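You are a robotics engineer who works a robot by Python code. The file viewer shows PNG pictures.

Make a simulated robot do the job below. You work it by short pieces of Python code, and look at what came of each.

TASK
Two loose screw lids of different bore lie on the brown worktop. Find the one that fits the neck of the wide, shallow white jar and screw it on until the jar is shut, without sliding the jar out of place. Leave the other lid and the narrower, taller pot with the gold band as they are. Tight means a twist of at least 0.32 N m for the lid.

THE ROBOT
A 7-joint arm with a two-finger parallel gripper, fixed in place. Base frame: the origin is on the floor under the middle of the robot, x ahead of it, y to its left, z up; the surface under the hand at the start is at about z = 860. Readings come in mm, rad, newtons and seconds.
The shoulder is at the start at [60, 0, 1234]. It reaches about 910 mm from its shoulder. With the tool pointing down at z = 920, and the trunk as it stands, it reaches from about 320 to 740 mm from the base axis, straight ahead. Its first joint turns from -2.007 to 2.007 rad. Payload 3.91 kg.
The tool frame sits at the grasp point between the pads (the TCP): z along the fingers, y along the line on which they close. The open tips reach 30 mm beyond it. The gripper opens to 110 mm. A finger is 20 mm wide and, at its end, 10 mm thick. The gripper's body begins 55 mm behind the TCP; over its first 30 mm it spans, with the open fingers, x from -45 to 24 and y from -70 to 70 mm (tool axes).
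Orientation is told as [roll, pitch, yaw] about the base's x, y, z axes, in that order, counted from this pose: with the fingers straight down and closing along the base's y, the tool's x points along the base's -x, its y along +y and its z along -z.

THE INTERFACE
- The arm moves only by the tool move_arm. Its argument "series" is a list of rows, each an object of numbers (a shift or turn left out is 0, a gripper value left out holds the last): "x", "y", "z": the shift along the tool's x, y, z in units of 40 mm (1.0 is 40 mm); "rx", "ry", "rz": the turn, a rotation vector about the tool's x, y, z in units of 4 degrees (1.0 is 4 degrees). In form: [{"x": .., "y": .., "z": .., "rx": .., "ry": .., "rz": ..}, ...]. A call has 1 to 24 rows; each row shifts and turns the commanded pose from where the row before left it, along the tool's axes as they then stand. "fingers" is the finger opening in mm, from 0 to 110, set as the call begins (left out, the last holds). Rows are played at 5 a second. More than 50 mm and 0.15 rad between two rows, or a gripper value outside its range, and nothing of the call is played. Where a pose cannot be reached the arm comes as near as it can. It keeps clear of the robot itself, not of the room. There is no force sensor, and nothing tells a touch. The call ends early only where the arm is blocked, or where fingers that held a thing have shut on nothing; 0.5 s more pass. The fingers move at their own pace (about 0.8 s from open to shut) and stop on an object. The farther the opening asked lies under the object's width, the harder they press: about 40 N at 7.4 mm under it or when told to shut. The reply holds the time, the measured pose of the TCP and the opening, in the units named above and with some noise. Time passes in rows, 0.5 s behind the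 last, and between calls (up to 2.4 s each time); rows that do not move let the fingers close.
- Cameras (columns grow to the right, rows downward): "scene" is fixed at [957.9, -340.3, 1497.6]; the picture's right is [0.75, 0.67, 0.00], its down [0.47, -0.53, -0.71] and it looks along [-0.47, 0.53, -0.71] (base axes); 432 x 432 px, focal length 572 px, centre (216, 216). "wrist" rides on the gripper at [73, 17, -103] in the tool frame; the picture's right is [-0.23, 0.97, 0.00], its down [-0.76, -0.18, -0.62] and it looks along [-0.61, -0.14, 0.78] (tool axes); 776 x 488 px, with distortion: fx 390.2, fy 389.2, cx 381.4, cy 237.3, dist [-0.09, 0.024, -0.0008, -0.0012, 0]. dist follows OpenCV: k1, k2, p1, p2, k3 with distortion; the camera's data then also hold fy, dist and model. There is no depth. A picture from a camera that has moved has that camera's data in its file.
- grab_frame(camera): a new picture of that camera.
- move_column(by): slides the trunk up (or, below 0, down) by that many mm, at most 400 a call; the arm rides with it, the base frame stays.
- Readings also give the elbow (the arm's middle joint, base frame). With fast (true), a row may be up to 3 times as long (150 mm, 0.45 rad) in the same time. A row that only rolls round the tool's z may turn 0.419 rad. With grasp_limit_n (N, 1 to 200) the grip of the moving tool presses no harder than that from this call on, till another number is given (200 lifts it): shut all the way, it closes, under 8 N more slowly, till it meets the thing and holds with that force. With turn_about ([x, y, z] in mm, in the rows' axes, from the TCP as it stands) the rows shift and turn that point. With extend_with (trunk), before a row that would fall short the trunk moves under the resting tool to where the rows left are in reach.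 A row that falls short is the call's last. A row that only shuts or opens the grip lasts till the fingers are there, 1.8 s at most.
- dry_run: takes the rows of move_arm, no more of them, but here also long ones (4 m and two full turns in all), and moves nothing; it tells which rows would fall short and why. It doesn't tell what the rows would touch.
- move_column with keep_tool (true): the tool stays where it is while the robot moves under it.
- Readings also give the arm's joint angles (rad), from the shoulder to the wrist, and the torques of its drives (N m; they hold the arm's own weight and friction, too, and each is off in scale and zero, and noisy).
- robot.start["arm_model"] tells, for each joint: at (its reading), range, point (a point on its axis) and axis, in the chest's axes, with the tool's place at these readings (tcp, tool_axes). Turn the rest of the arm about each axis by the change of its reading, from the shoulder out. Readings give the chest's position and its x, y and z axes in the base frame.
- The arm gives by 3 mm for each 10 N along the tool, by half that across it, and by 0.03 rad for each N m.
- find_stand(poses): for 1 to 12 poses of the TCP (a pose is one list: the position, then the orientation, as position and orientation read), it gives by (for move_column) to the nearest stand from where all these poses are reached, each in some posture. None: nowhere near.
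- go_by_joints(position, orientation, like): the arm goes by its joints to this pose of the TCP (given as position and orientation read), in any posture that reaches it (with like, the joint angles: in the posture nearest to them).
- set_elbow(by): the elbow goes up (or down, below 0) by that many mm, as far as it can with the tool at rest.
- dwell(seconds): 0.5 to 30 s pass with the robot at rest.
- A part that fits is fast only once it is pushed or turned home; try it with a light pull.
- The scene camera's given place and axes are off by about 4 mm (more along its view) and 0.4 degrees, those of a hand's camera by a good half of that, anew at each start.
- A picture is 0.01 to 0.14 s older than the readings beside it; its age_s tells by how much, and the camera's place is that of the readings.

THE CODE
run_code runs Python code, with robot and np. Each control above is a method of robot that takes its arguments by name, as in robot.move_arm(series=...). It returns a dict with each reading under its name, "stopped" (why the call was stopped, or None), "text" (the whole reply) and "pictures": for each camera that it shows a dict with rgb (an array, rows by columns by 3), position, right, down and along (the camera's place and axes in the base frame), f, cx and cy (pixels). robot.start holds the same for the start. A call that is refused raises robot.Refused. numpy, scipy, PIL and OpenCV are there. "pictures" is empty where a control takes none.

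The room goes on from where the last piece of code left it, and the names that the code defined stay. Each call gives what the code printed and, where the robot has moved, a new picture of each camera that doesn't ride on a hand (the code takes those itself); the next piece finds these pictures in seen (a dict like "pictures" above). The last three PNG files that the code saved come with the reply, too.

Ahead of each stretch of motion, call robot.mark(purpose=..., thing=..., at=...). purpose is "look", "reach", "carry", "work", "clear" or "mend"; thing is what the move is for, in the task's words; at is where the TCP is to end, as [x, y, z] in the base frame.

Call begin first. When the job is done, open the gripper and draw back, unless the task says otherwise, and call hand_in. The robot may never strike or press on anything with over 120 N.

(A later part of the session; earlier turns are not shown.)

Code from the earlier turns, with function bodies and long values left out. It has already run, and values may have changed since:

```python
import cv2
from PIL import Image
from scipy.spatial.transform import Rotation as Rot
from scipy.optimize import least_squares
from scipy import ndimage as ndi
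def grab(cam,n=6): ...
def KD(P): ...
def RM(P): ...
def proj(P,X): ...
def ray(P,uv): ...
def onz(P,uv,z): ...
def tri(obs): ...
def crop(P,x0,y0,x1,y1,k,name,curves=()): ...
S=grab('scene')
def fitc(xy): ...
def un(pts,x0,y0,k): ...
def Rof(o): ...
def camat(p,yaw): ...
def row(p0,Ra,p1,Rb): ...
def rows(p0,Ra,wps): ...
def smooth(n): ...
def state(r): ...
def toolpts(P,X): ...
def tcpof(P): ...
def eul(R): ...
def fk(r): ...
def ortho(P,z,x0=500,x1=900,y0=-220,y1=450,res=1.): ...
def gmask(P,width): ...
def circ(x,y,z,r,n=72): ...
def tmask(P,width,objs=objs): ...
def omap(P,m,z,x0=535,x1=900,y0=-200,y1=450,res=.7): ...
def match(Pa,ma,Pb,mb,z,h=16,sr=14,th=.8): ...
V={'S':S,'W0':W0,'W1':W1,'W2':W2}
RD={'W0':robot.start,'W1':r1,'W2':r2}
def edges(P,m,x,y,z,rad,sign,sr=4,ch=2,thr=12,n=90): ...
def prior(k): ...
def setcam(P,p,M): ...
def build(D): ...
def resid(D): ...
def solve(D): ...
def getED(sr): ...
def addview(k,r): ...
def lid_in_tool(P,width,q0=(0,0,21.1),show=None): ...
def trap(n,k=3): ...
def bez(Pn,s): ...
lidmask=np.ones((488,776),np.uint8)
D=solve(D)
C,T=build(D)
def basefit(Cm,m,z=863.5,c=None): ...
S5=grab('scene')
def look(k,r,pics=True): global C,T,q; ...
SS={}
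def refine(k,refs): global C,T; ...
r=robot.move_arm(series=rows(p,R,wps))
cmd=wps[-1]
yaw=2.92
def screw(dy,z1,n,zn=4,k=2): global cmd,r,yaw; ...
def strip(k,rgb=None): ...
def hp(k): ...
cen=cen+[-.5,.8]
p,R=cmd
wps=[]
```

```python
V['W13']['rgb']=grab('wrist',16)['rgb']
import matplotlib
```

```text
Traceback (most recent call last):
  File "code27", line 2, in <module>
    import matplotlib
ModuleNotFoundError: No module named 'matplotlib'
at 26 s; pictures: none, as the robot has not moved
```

```python
def fine_edges(P,m,x,y,z,rad,n=720,sr=4):
    c=proj(P,circ(x,y,z,rad,n));t=np.roll(c,-1,0)-np.roll(c,1,0);nr=np.c_[t[:,1],-t[:,0]];nr/=np.linalg.norm(nr,axis=1)[:,None]
    if ((c-c.mean(0))*nr).sum()<0:nr=-nr
    g=ndi.spline_filter(P['rgb'][...,2].astype(float));s=np.arange(-sr,sr+.01,.1);out=[]
    for p,k in zip(c,nr):
        qq=p+s[:,None]*k
        if ndi.map_coordinates(m,qq[:,::-1].T,order=0).min()==0:continue
        v=ndi.map_coordinates(g,qq[:,::-1].T,order=3,prefilter=False)
        d=-np.gradient(ndi.gaussian_filter1d(v,5),.1);i=d.argmax()
        if d[i]>15 and 5<i<len(s)-6 and v[-1]<60: out.append(qq[i]+k*.1*.5*(d[i-1]-d[i+1])/(d[i-1]-2*d[i]+d[i+1]))
    return np.array(out)
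ks=['W5','W6','W7','W8','W9','W10','W11','W12','W13'];RES={}
ns=np.arange(16,130);amp=[]
for k in ks:
    p,R=T[k];c0=(p+R@[-1,-.1,21])[:2] if k not in('W5',) else D['jar'][:2]
    e=fine_edges(C[k],lidmask*gmask(V[k],60.6),*c0,862.5,34);X=onz(C[k],e,862.5)[:,:2]
    cc=fitc(X);a=np.arctan2(*(X-cc[:2]).T[::-1]);a0=np.angle(np.exp(1j*a).mean());da=np.angle(np.exp(1j*(a-a0)))
    res=np.linalg.norm(X-cc[:2],axis=1);res-=np.polyval(np.polyfit(da,res,7),da);RES[k]=(a,res)
    F=np.array([2*np.mean(res*np.exp(-1j*n*a)) for n in ns]);amp.append(abs(F));o=np.argsort(-abs(F))[:4]
    print(k,len(e),res.std().round(3),ns[o],abs(F[o]).round(3))
amp=np.mean(amp,0);o=np.argsort(-amp)[:8];print(ns[o],amp[o].round(4))
for n in (32,40,48,64,72,96):
    print(n,[(k,float(np.round(abs(f:=2*np.mean(RES[k][1]*np.exp(-1j*n*RES[k][0]))),3)),float(np.round((-np.degrees(np.angle(f))/n)%(360/n),1))) for k in ks])
print([float(np.degrees(eul(T[k][1])[2]).round(1)) for k in ks])
SS['W5']=S5;SS['W0']=S
for k in ['W0']+ks:
    P=dict(C['S']);P['rgb']=SS[k]['rgb'];m=np.ones((432,432),np.uint8);m[:343]=0
    e=fine_edges(P,m,761.5,8,862,34,n=200,sr=3);X=onz(P,e,862)[:,:2]
    s=least_squares(lambda c:np.linalg.norm(X-c,axis=1)-34,[761,8],loss='soft_l1',f_scale=.2);print(k,s.x.round(2),len(e),s.fun.std().round(2))
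```

```text
W5 380 0.042 [23 18 56 55] [0.02  0.019 0.015 0.015]
W6 288 0.034 [56 31 55 30] [0.019 0.018 0.016 0.015]
W7 260 0.029 [56 57 55 18] [0.018 0.015 0.012 0.01 ]
W8 257 0.034 [56 57 55 44] [0.025 0.023 0.017 0.017]
W9 258 0.037 [56 57 55 40] [0.025 0.02  0.017 0.015]
W10 255 0.033 [56 57 16 21] [0.016 0.015 0.015 0.014]
W11 254 0.037 [56 16 55 57] [0.022 0.02  0.019 0.018]
W12 251 0.031 [56 57 55 30] [0.025 0.021 0.019 0.013]
W13 244 0.032 [56 55 30 57] [0.023 0.022 0.017 0.015]
[56 55 57 16 22 18 20 19] [0.0208 0.0165 0.016  0.0097 0.0093 0.0091 0.0091 0.009 ]
32 [('W5', 0.006, 1.7), ('W6', 0.015, 6.8), ('W7', 0.005, 3.8), ('W8', 0.01, 10.2), ('W9', 0.005, 9.5), ('W10', 0.003, 5.0), ('W11', 0.005, 8.5), ('W12', 0.007, 4.7), ('W13', 0.006, 10.3)]
40 [('W5', 0.005, 2.3), ('W6', 0.004, 0.6), ('W7', 0.004, 4.1), ('W8', 0.007, 5.2), ('W9', 0.015, 3.9), ('W10', 0.005, 1.5), ('W11', 0.003, 4.6), ('W12', 0.002, 7.1), ('W13', 0.006, 7.6)]
48 [('W5', 0.009, 3.9), ('W6', 0.004, 5.2), ('W7', 0.007, 6.8), ('W8', 0.006, 7.1), ('W9', 0.004, 5.2), ('W10', 0.003, 1.0), ('W11', 0.005, 3.2), ('W12', 0.007, 2.4), ('W13', 0.004, 1.5)]
64 [('W5', 0.004, 3.5), ('W6', 0.002, 4.5), ('W7', 0.002, 0.1), ('W8', 0.001, 3.1), ('W9', 0.003, 2.0), ('W10', 0.002, 3.8), ('W11', 0.005, 2.6), ('W12', 0.002, 0.5), ('W13', 0.005, 4.1)]
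72 [('W5', 0.005, 3.7), ('W6', 0.004, 1.6), ('W7', 0.004, 2.3), ('W8', 0.001, 4.7), ('W9', 0.006, 1.9), ('W10', 0.006, 1.3), ('W11', 0.004, 0.8), ('W12', 0.004, 2.0), ('W13', 0.002, 2.7)]
96 [('W5', 0.003, 0.7), ('W6', 0.008, 0.2), ('W7', 0.002, 2.5), ('W8', 0.004, 3.2), ('W9', 0.003, 2.2), ('W10', 0.002, 3.2), ('W11', 0.004, 0.0), ('W12', 0.002, 0.4), ('W13', 0.001, 1.6)]
[160.3, 167.1, 167.5, -21.6, -104.6, -124.2, -144.6, -145.4, -161.7]
W0 [761.88   7.84] 109 0.16
W5 [761.88   7.84] 109 0.16
W6 [761.87   7.83] 109 0.16
W7 [762.72   7.36] 109 0.64
W8 [761.84   7.06] 105 0.43
W9 [762.2    7.25] 90 0.43
W10 [762.71   6.49] 109 0.27
W11 [761.97   5.86] 109 0.19
W12 [762.09   5.95] 109 0.17
W13 [762.78   6.07] 109 0.22
at 26 s; pictures: none, as the robot has not moved
```

```python
n=56;per=360/n
for k in ks:
    f=2*np.mean(RES[k][1]*np.exp(-1j*n*RES[k][0]));ph=(-np.degrees(np.angle(f))/n)%per;y=np.degrees(eul(T[k][1])[2])
    print(k,'amp',abs(f).round(3),'jar phase in room',ph.round(2),'jar phase vs hand',((ph-y)%per).round(2),'yaw',y.round(1),'J7',RD[k]['joint torques'][6])
# ribs of the lid in the hand
def ribs(k):
    a=np.radians(np.arange(-25,50,.25));X=np.c_[-1+31.2*np.cos(a),31.2*np.sin(a),27+0*a];uv=proj(C['T'],X)
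    return ndi.map_coordinates(V[k]['rgb'][...,2].astype(float),uv[:,::-1].T,order=1),a
for k in ks:
    g,a=ribs(k);g=g-ndi.gaussian_filter1d(g,20);F=[np.mean(g*np.exp(-1j*m*a)) for m in range(20,60)];m=20+np.argmax(np.abs(F));print(k,m,((-np.degrees(np.angle(F[16]))/36)%10).round(1))
```

```text
W5 amp 0.015 jar phase in room 1.69 jar phase vs hand 2.06 yaw 160.3 J7 0.15
W6 amp 0.019 jar phase in room 1.37 jar phase vs hand 1.44 yaw 167.1 J7 0.18
W7 amp 0.018 jar phase in room 2.1 jar phase vs hand 1.76 yaw 167.5 J7 0.2
W8 amp 0.025 jar phase in room 5.11 jar phase vs hand 0.97 yaw -21.6 J7 0.14
W9 amp 0.025 jar phase in room 6.11 jar phase vs hand 1.42 yaw -104.6 J7 0.31
W10 amp 0.016 jar phase in room 5.55 jar phase vs hand 1.18 yaw -124.2 J7 0.31
W11 amp 0.022 jar phase in room 0.25 jar phase vs hand 3.41 yaw -144.6 J7 0.43
W12 amp 0.025 jar phase in room 5.85 jar phase vs hand 3.4 yaw -145.4 J7 0.38
W13 amp 0.023 jar phase in room 3.91 jar phase vs hand 4.9 yaw -161.7 J7 0.65
W5 38 0.8
W6 37 0.7
W7 37 0.6
W8 37 9.7
W9 37 9.6
W10 37 9.8
W11 37 0.1
W12 37 0.1
W13 37 0.0
at 26 s; pictures: none, as the robot has not moved
```

```python
p,R=cmd;wps=[]
for z,dy in((883,0),(892,0),(900,0),(904,0),(904,.022),(904,.044)):
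    Rk=Rof([0,0,yaw-dy]);wps.append((np.r_[cen+np.array([1.0,-1.0])*(z-877)/27-(Rk@[-1,-.1,0])[:2],z],Rk))
ser=rows(p,R,wps);d=robot.dry_run(series=ser)['text'];print(d)
def phase(k):
    p,R=T[k];c0=(p+R@[-1,-.1,21])[:2]
    e=fine_edges(C[k],lidmask*gmask(V[k],60.6),*c0,862.5,34);X=onz(C[k],e,862.5)[:,:2]
    cc=fitc(X);a=np.arctan2(*(X-cc[:2]).T[::-1]);a0=np.angle(np.exp(1j*a).mean());da=np.angle(np.exp(1j*(a-a0)))
    res=np.linalg.norm(X-cc[:2],axis=1);res-=np.polyval(np.polyfit(da,res,7),da)
    f=2*np.mean(res*np.exp(-56j*a));ph=(-np.degrees(np.angle(f))/56)%per;y=np.degrees(eul(R)[2])
    print(k,'amp',abs(f).round(3),'room',ph.round(2),'vs hand',((ph-y)%per).round(2),'yaw',y.round(1))
if d.startswith('every'):
    robot.mark(purpose='work',thing='ease the press and check that the white lid is tight on the jar',at=[762,7,914])
    r=robot.move_arm(series=ser);print(r['text']);cmd=wps[-1];yaw-=.044;cen=cen+[1,-1]
    look('W14',r);q=np.array([-1,-.1,21.1]);V['W14']['rgb']=grab('wrist',16)['rgb'];C,T=build(D);refine('W14',['W13','W12','W7','W5']);phase('W13');phase('W14')
```

```text
every row is in reach
clock: 28.1
position: [764.6, 8.6, 914.6]
orientation: [0.006, 0.013, -2.881]
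grip_width: 60.4
joint angles: [-0.003, 1.422, 0.056, 0.351, -0.061, 1.358, 2.908]
joint torques: [2.78, -14.96, 1.94, -3.71, 0.02, -0.22, 0.12]
elbow: [450.0, 5.5, 1144.2]
joints allow a turn about the tool's z of: [0.175, -5.934]
trunk travel left (down, up): [-709.0, 281.0]
chest position: [-0.9, -0.2, 1124.0]
chest axes: [[1.0, 0.0013, 0.0014], [-0.0013, 1.0, -0.0001], [-0.0014, 0.0001, 1.0]]
[763.8   7.4 914.4] [763.9   8.1 915.3] [764.1   8.  914.7]
lid in tool [-0.47 -0.05 19.96] fixed z [-1.15 -0.2  31.42] 104 0.19
eul [ 0.0065  0.0109 -2.8822] lid top centre [763.9    7.9  894.78]
base [764.04   8.25  33.55] 14 0.05
W14 refined 76 tcp [763.22   8.43 914.  ] [ 0.0079  0.0114 -2.8821] lid top [762.51   8.17 892.89]
base [763.62   8.22  33.61] 47 0.04
W13 amp 0.024 room 3.85 vs hand 4.84 yaw -161.7
W14 amp 0.015 room 0.42 vs hand 4.85 yaw -165.1
at 28 s; pictures: scene, a.png, b.png
```

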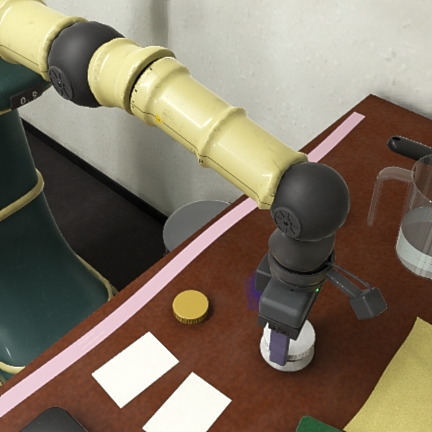

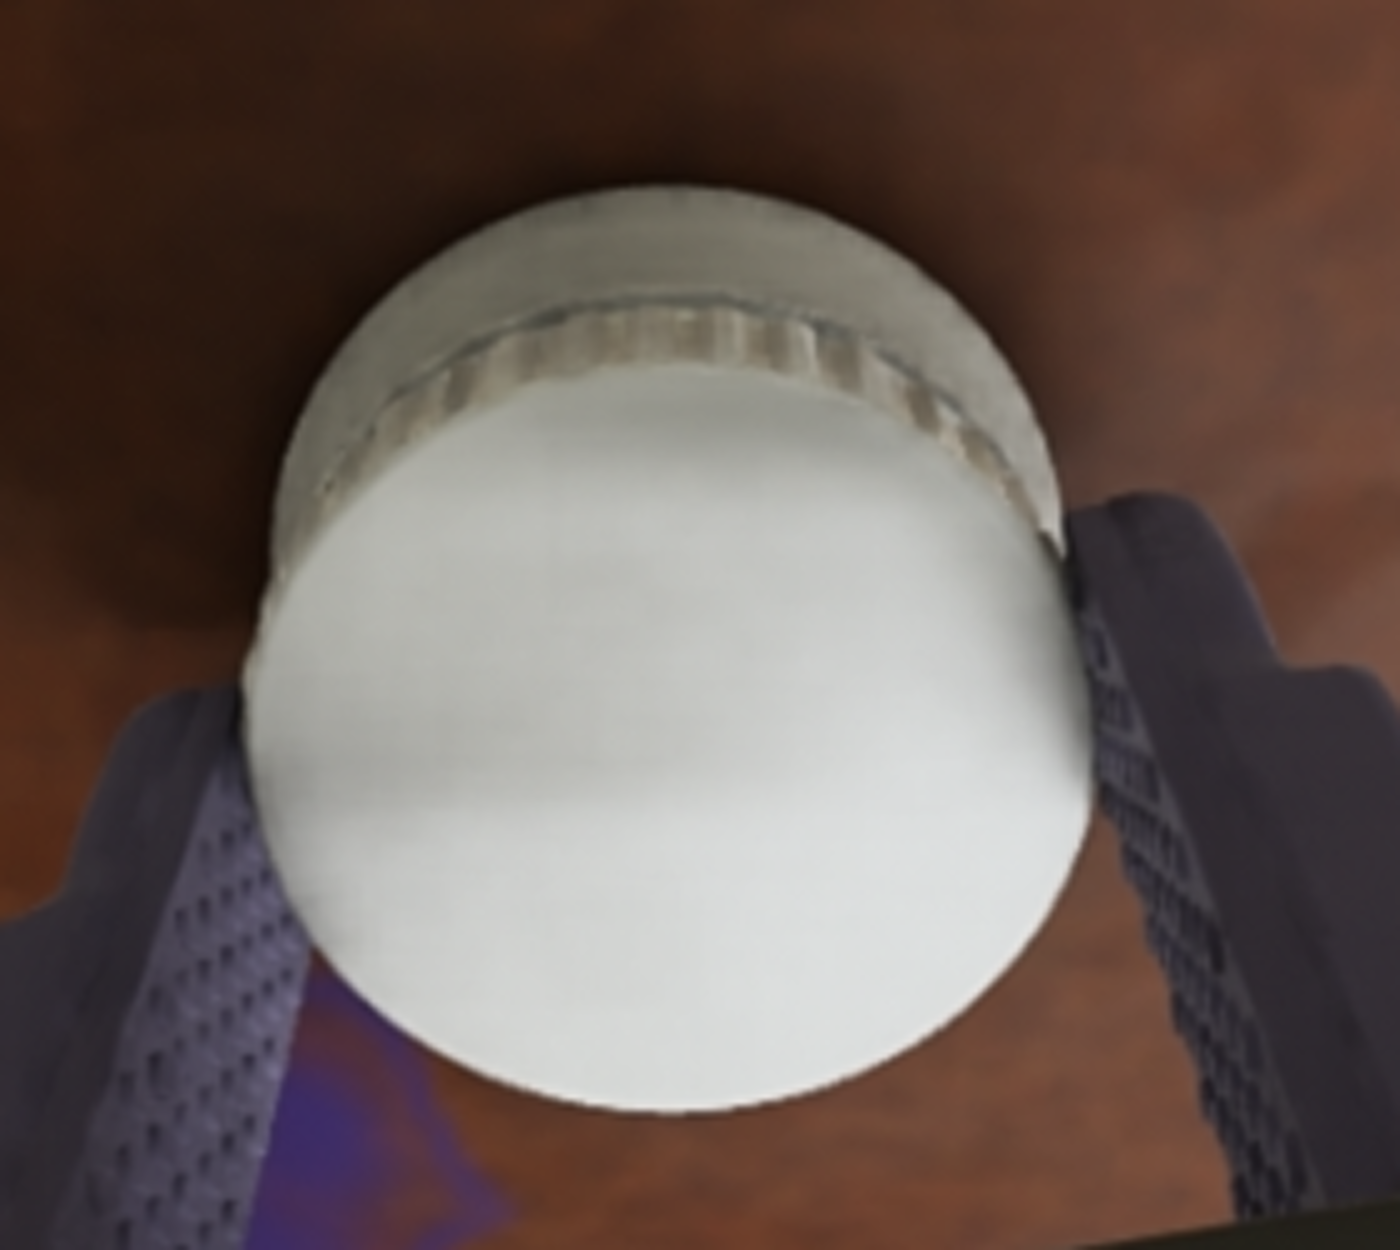

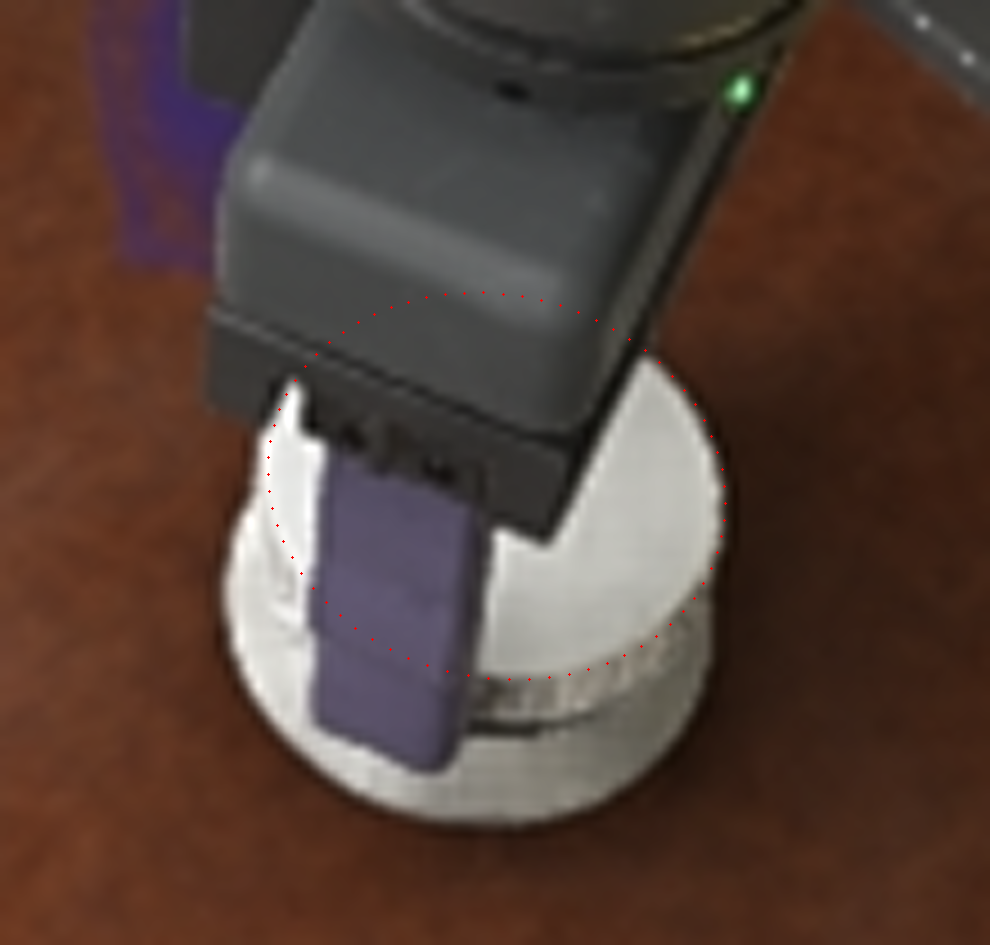

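```python
end=np.array([725,8,1010.])
robot.mark(purpose='clear',thing='white lid on the shut jar',at=end.tolist())
p,R=cmd;wps=[(np.r_[p[:2],910],R),(np.r_[p[:2],913.5],R)]
r=robot.move_arm(series=rows(p,R,wps));print(r['text']);p=wps[-1][0]
wps=[(p,R)]+[(bez([p,p+[0,0,55],end],s),R) for s in trap(8)]
ser=rows(p,R,wps);d=robot.dry_run(series=ser)['text'];print(d)
if d.startswith('every'):
    r=robot.move_arm(series=ser,fingers=90);print(r['text'])
    addview('W15',r);C,T=build(D);SF=grab('scene')
    crop(V['W15'],0,0,776,488,2,'w.png')
    crop(SF,160,175,350,385,6,'b.png',[proj(C['S'],circ(*D[n])) for n in('gold','pot')])
    crop(SF,245,300,330,385,12,'a.png',[proj(C['S'],circ(762.4,7.8,892.9,31.15))])
    P=dict(C['S']);P['rgb']=SF['rgb'];m=np.ones((432,432),np.uint8);m[:343]=0
    X=onz(P,fine_edges(P,m,761.5,8,862,34,n=200,sr=3),862)[:,:2]
    print('jar now',least_squares(lambda c:np.linalg.norm(X-c,axis=1)-34,[761,8],loss='soft_l1',f_scale=.2).x.round(2),'was [761.88 7.84]')
```

```text
clock: 28.8
position: [763.9, 7.9, 915.7]
orientation: [0.005, 0.0, -2.882]
grip_width: 60.4
joint angles: [-0.005, 1.415, 0.056, 0.363, -0.059, 1.363, 2.908]
joint torques: [1.3, -23.36, 1.94, -7.76, 0.33, 0.11, 0.1]
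elbow: [446.3, 4.3, 1145.9]
joints allow a turn about the tool's z of: [0.175, -5.934]
trunk travel left (down, up): [-709.0, 281.0]
chest position: [1.3, 0.6, 1123.8]
chest axes: [[1.0, 0.0, -0.0001], [0.0, 1.0, -0.0001], [0.0001, 0.0001, 1.0]]
every row is in reach
clock: 31.3
position: [726.2, 8.3, 1011.7]
orientation: [0.006, 0.0, -2.884]
grip_width: 89.5
joint angles: [0.002, 1.066, 0.042, 0.826, -0.044, 1.248, 2.915]
joint torques: [1.5, -22.45, 1.96, -8.28, 0.2, -0.06, 0.11]
elbow: [416.7, -0.2, 1278.3]
joints allow a turn about the tool's z of: [0.175, -6.283]
trunk travel left (down, up): [-709.0, 281.0]
chest position: [1.3, 0.6, 1124.0]
chest axes: [[1.0, -0.0001, -0.0002], [0.0001, 1.0, -0.0001], [0.0002, 0.0001, 1.0]]
[ 726.7    6.2 1011.7] [ 727.1    8.2 1011.7] [ 726.7    7.6 1011.7]
jar now [761.83   7.4 ] was [761.88 7.84]
at 31 s; pictures: scene, w.png, b.png, a.png
```

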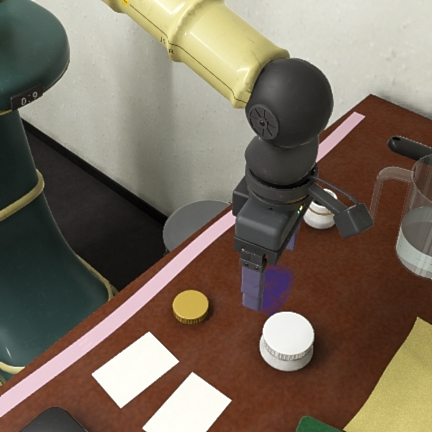

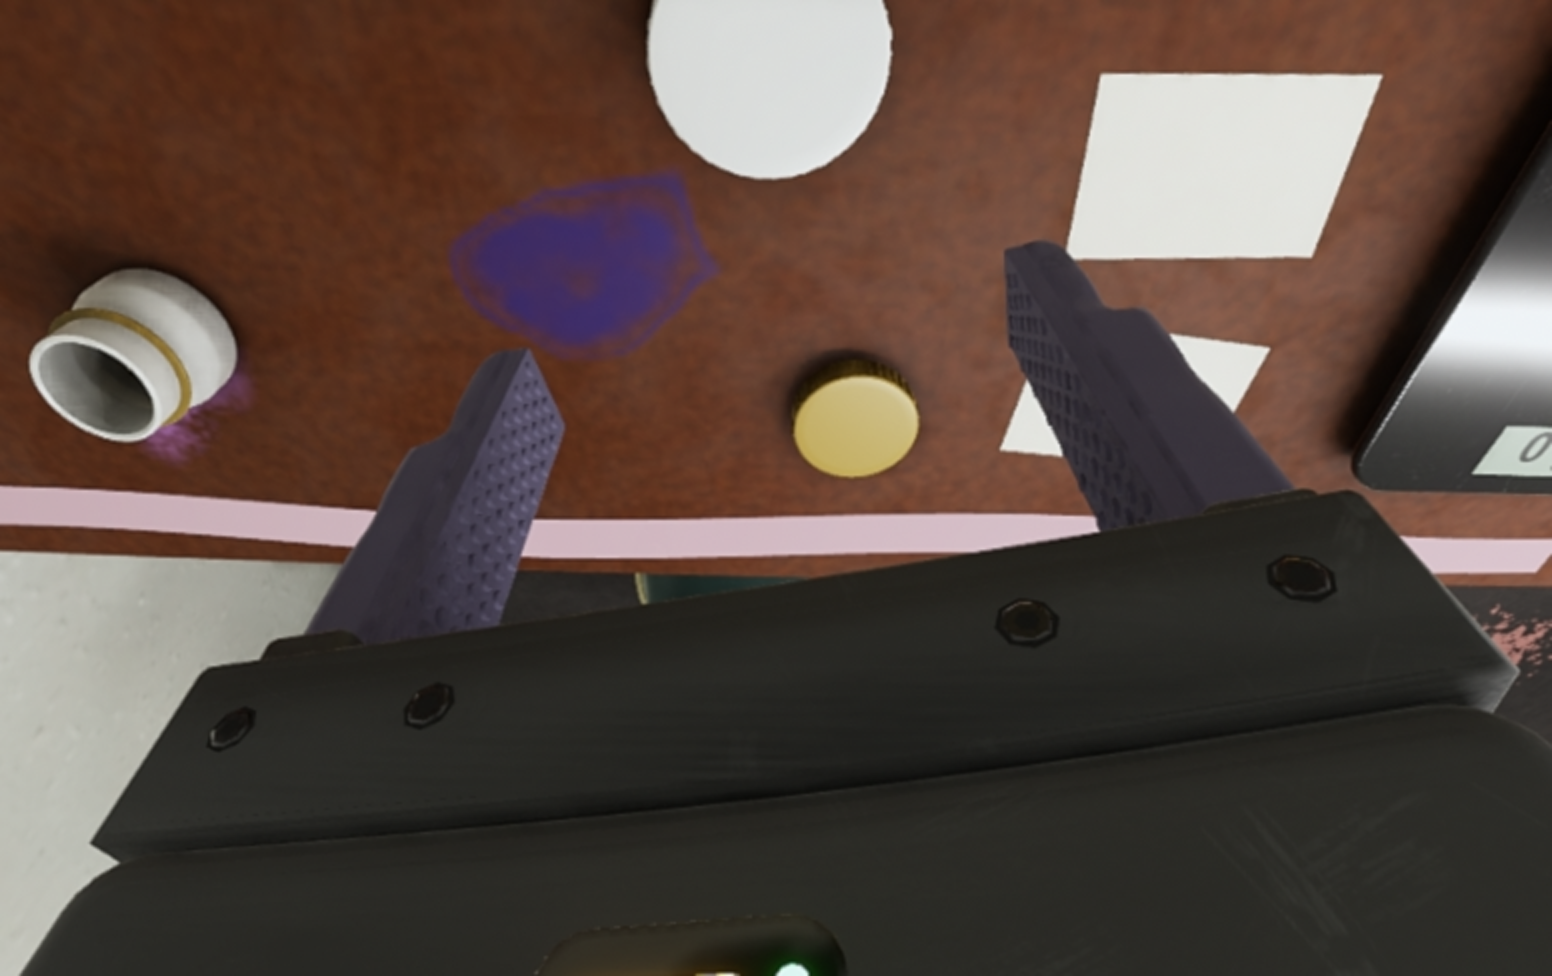

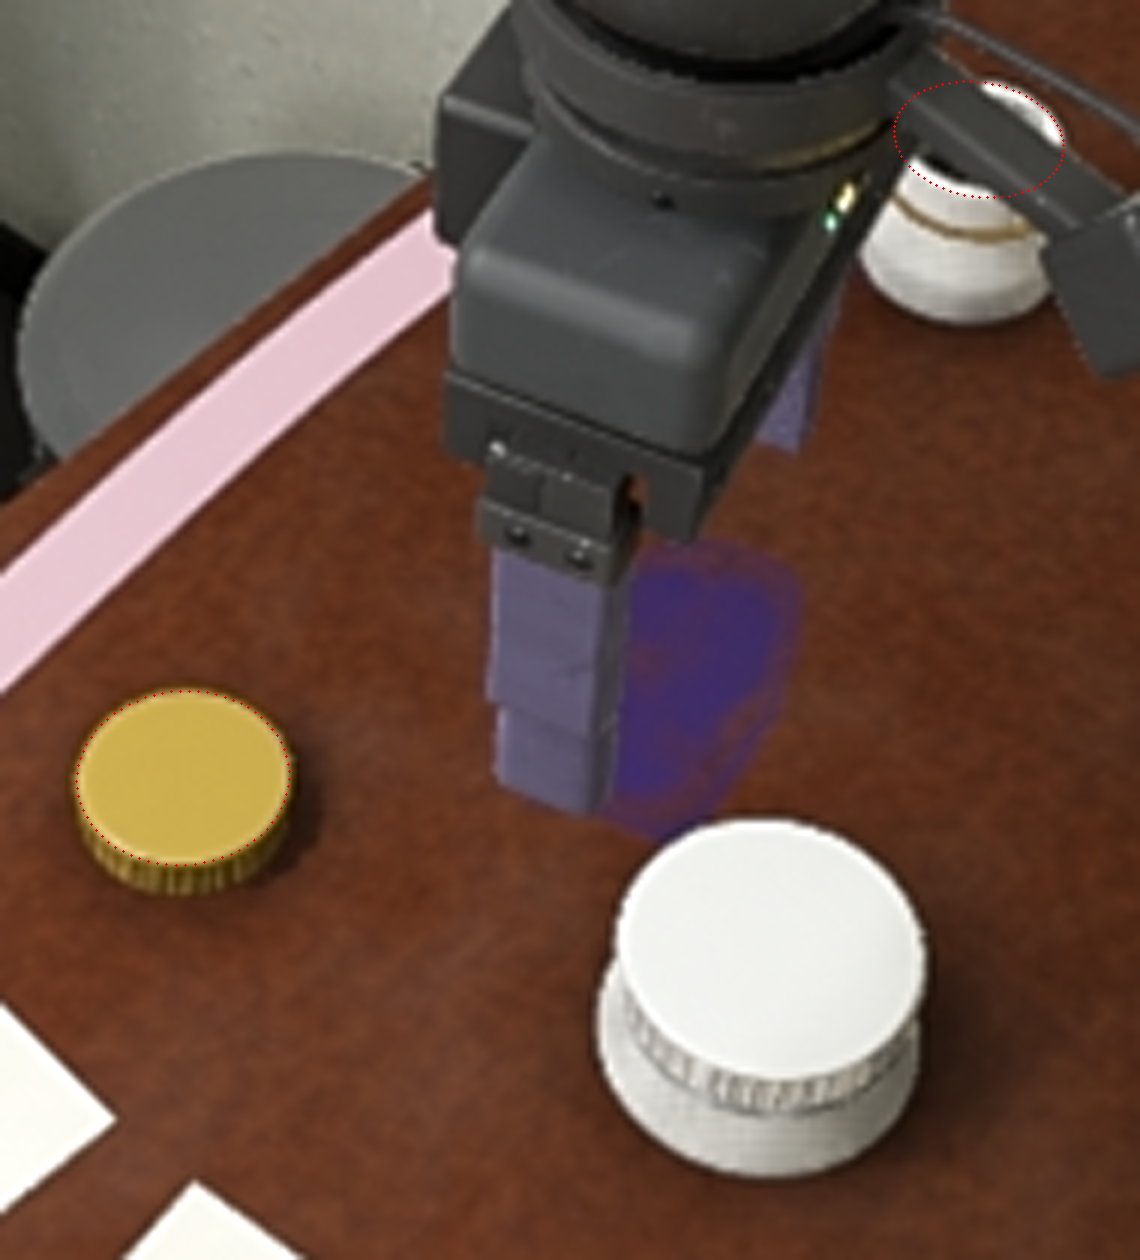

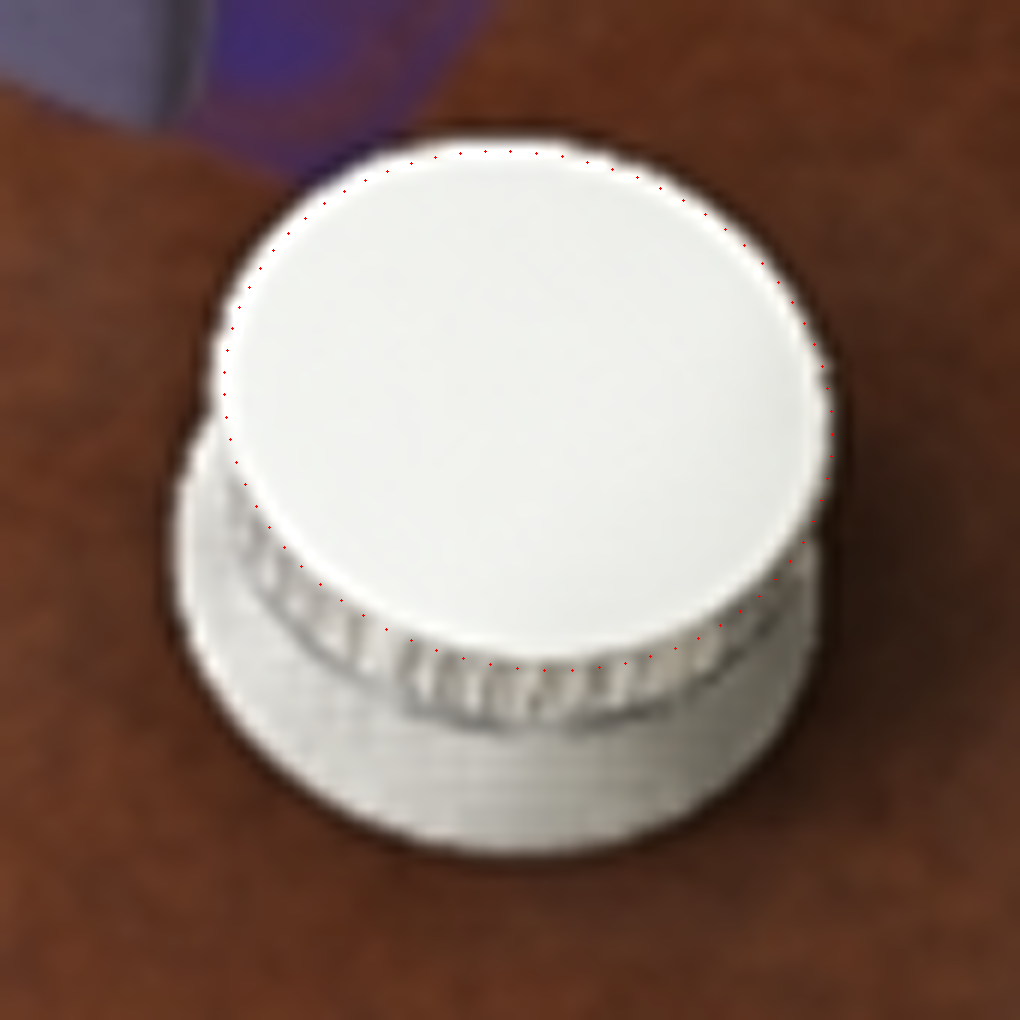

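```python
SS['F']=SF
for k in ['W7','W8','W9','W10','W11','W13','W14','F']:
    P=dict(C['S']);P['rgb']=SS[k]['rgb'];g=np.ones((432,432),np.uint8)
    if k!='F':
        p,R=T[k]
        for X in [[[x,s*y,z] for x in(-13,13) for y,z in((28,32),(43,32),(28,-55),(55,-55),(50,5))] for s in(1,-1)]+[[[x,y,z] for x in(-47,26) for y in(-62,62) for z in(-52,-120)]]:
            cv2.fillConvexPoly(g,cv2.convexHull(proj(P,np.array(X)@R.T+p).round().astype(np.int32)),0)
    m=g.copy();m[:343]=0
    X=onz(P,fine_edges(P,m,762,7.5,862,34,n=200,sr=3),862)[:,:2]
    c=least_squares(lambda c:np.linalg.norm(X-c,axis=1)-34,[761,8],loss='soft_l1',f_scale=.2).x+[-.38,.51]
    e=edges(P,g,*c,894.5,31.15,-1,sr=2,thr=10,n=200)
    s=least_squares(lambda z:np.linalg.norm(onz(P,e,z[0])[:,:2]-c,axis=1)-31.15,[894],loss='soft_l1',f_scale=.2)
    near=e[e[:,1]>345];s2=least_squares(lambda z:np.linalg.norm(onz(P,near,z[0])[:,:2]-c,axis=1)-31.15,[894],loss='soft_l1',f_scale=.2)
    print(k,c.round(2),'lid top z',s.x.round(2),len(e),s.fun.std().round(2),'near edge only',s2.x.round(2),len(near))
Image.fromarray(np.hstack([cv2.resize(SS[k]['rgb'][305:378,254:320],None,fx=7,fy=7,interpolation=cv2.INTER_CUBIC) for k in('W7','W9','W14','F')])).save('a.png')
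```

```text
W7 [762.45   8.05] lid top z [895.85] 56 0.84 near edge only [895.83] 38
W8 [761.51   7.65] lid top z [894.89] 60 0.66 near edge only [894.95] 47
W9 [761.68   7.75] lid top z [894.12] 63 0.46 near edge only [894.13] 34
W10 [762.29   6.96] lid top z [893.68] 18 0.7 near edge only [893.74] 10
W11 [761.68   6.22] lid top z [894.13] 26 0.28 near edge only [894.17] 24
W13 [762.4    6.69] lid top z [894.21] 62 0.34 near edge only [894.47] 28
W14 [762.59   8.12] lid top z [894.16] 65 0.39 near edge only [894.21] 30
F [761.45   7.91] lid top z [894.06] 200 0.3 near edge only [893.96] 59
at 31 s; pictures: a.png
```

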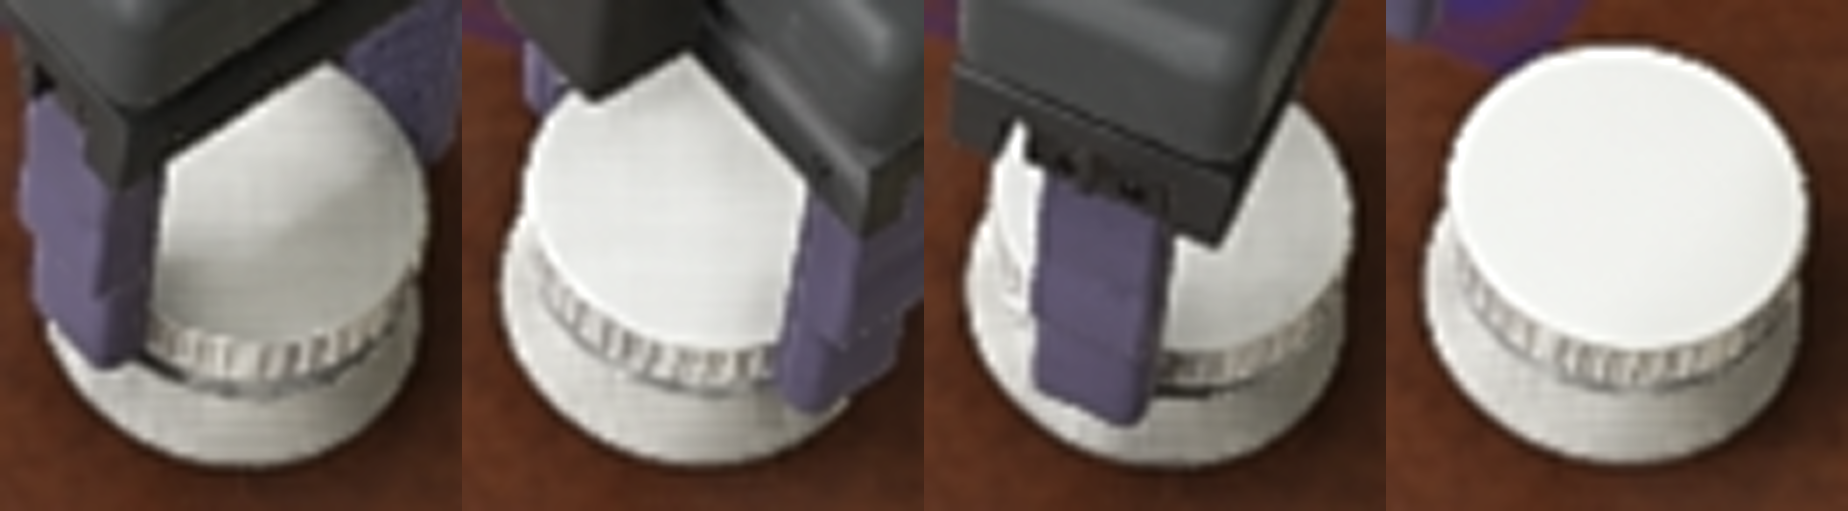

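Request:
hand_in()

```text
Handed in.
```

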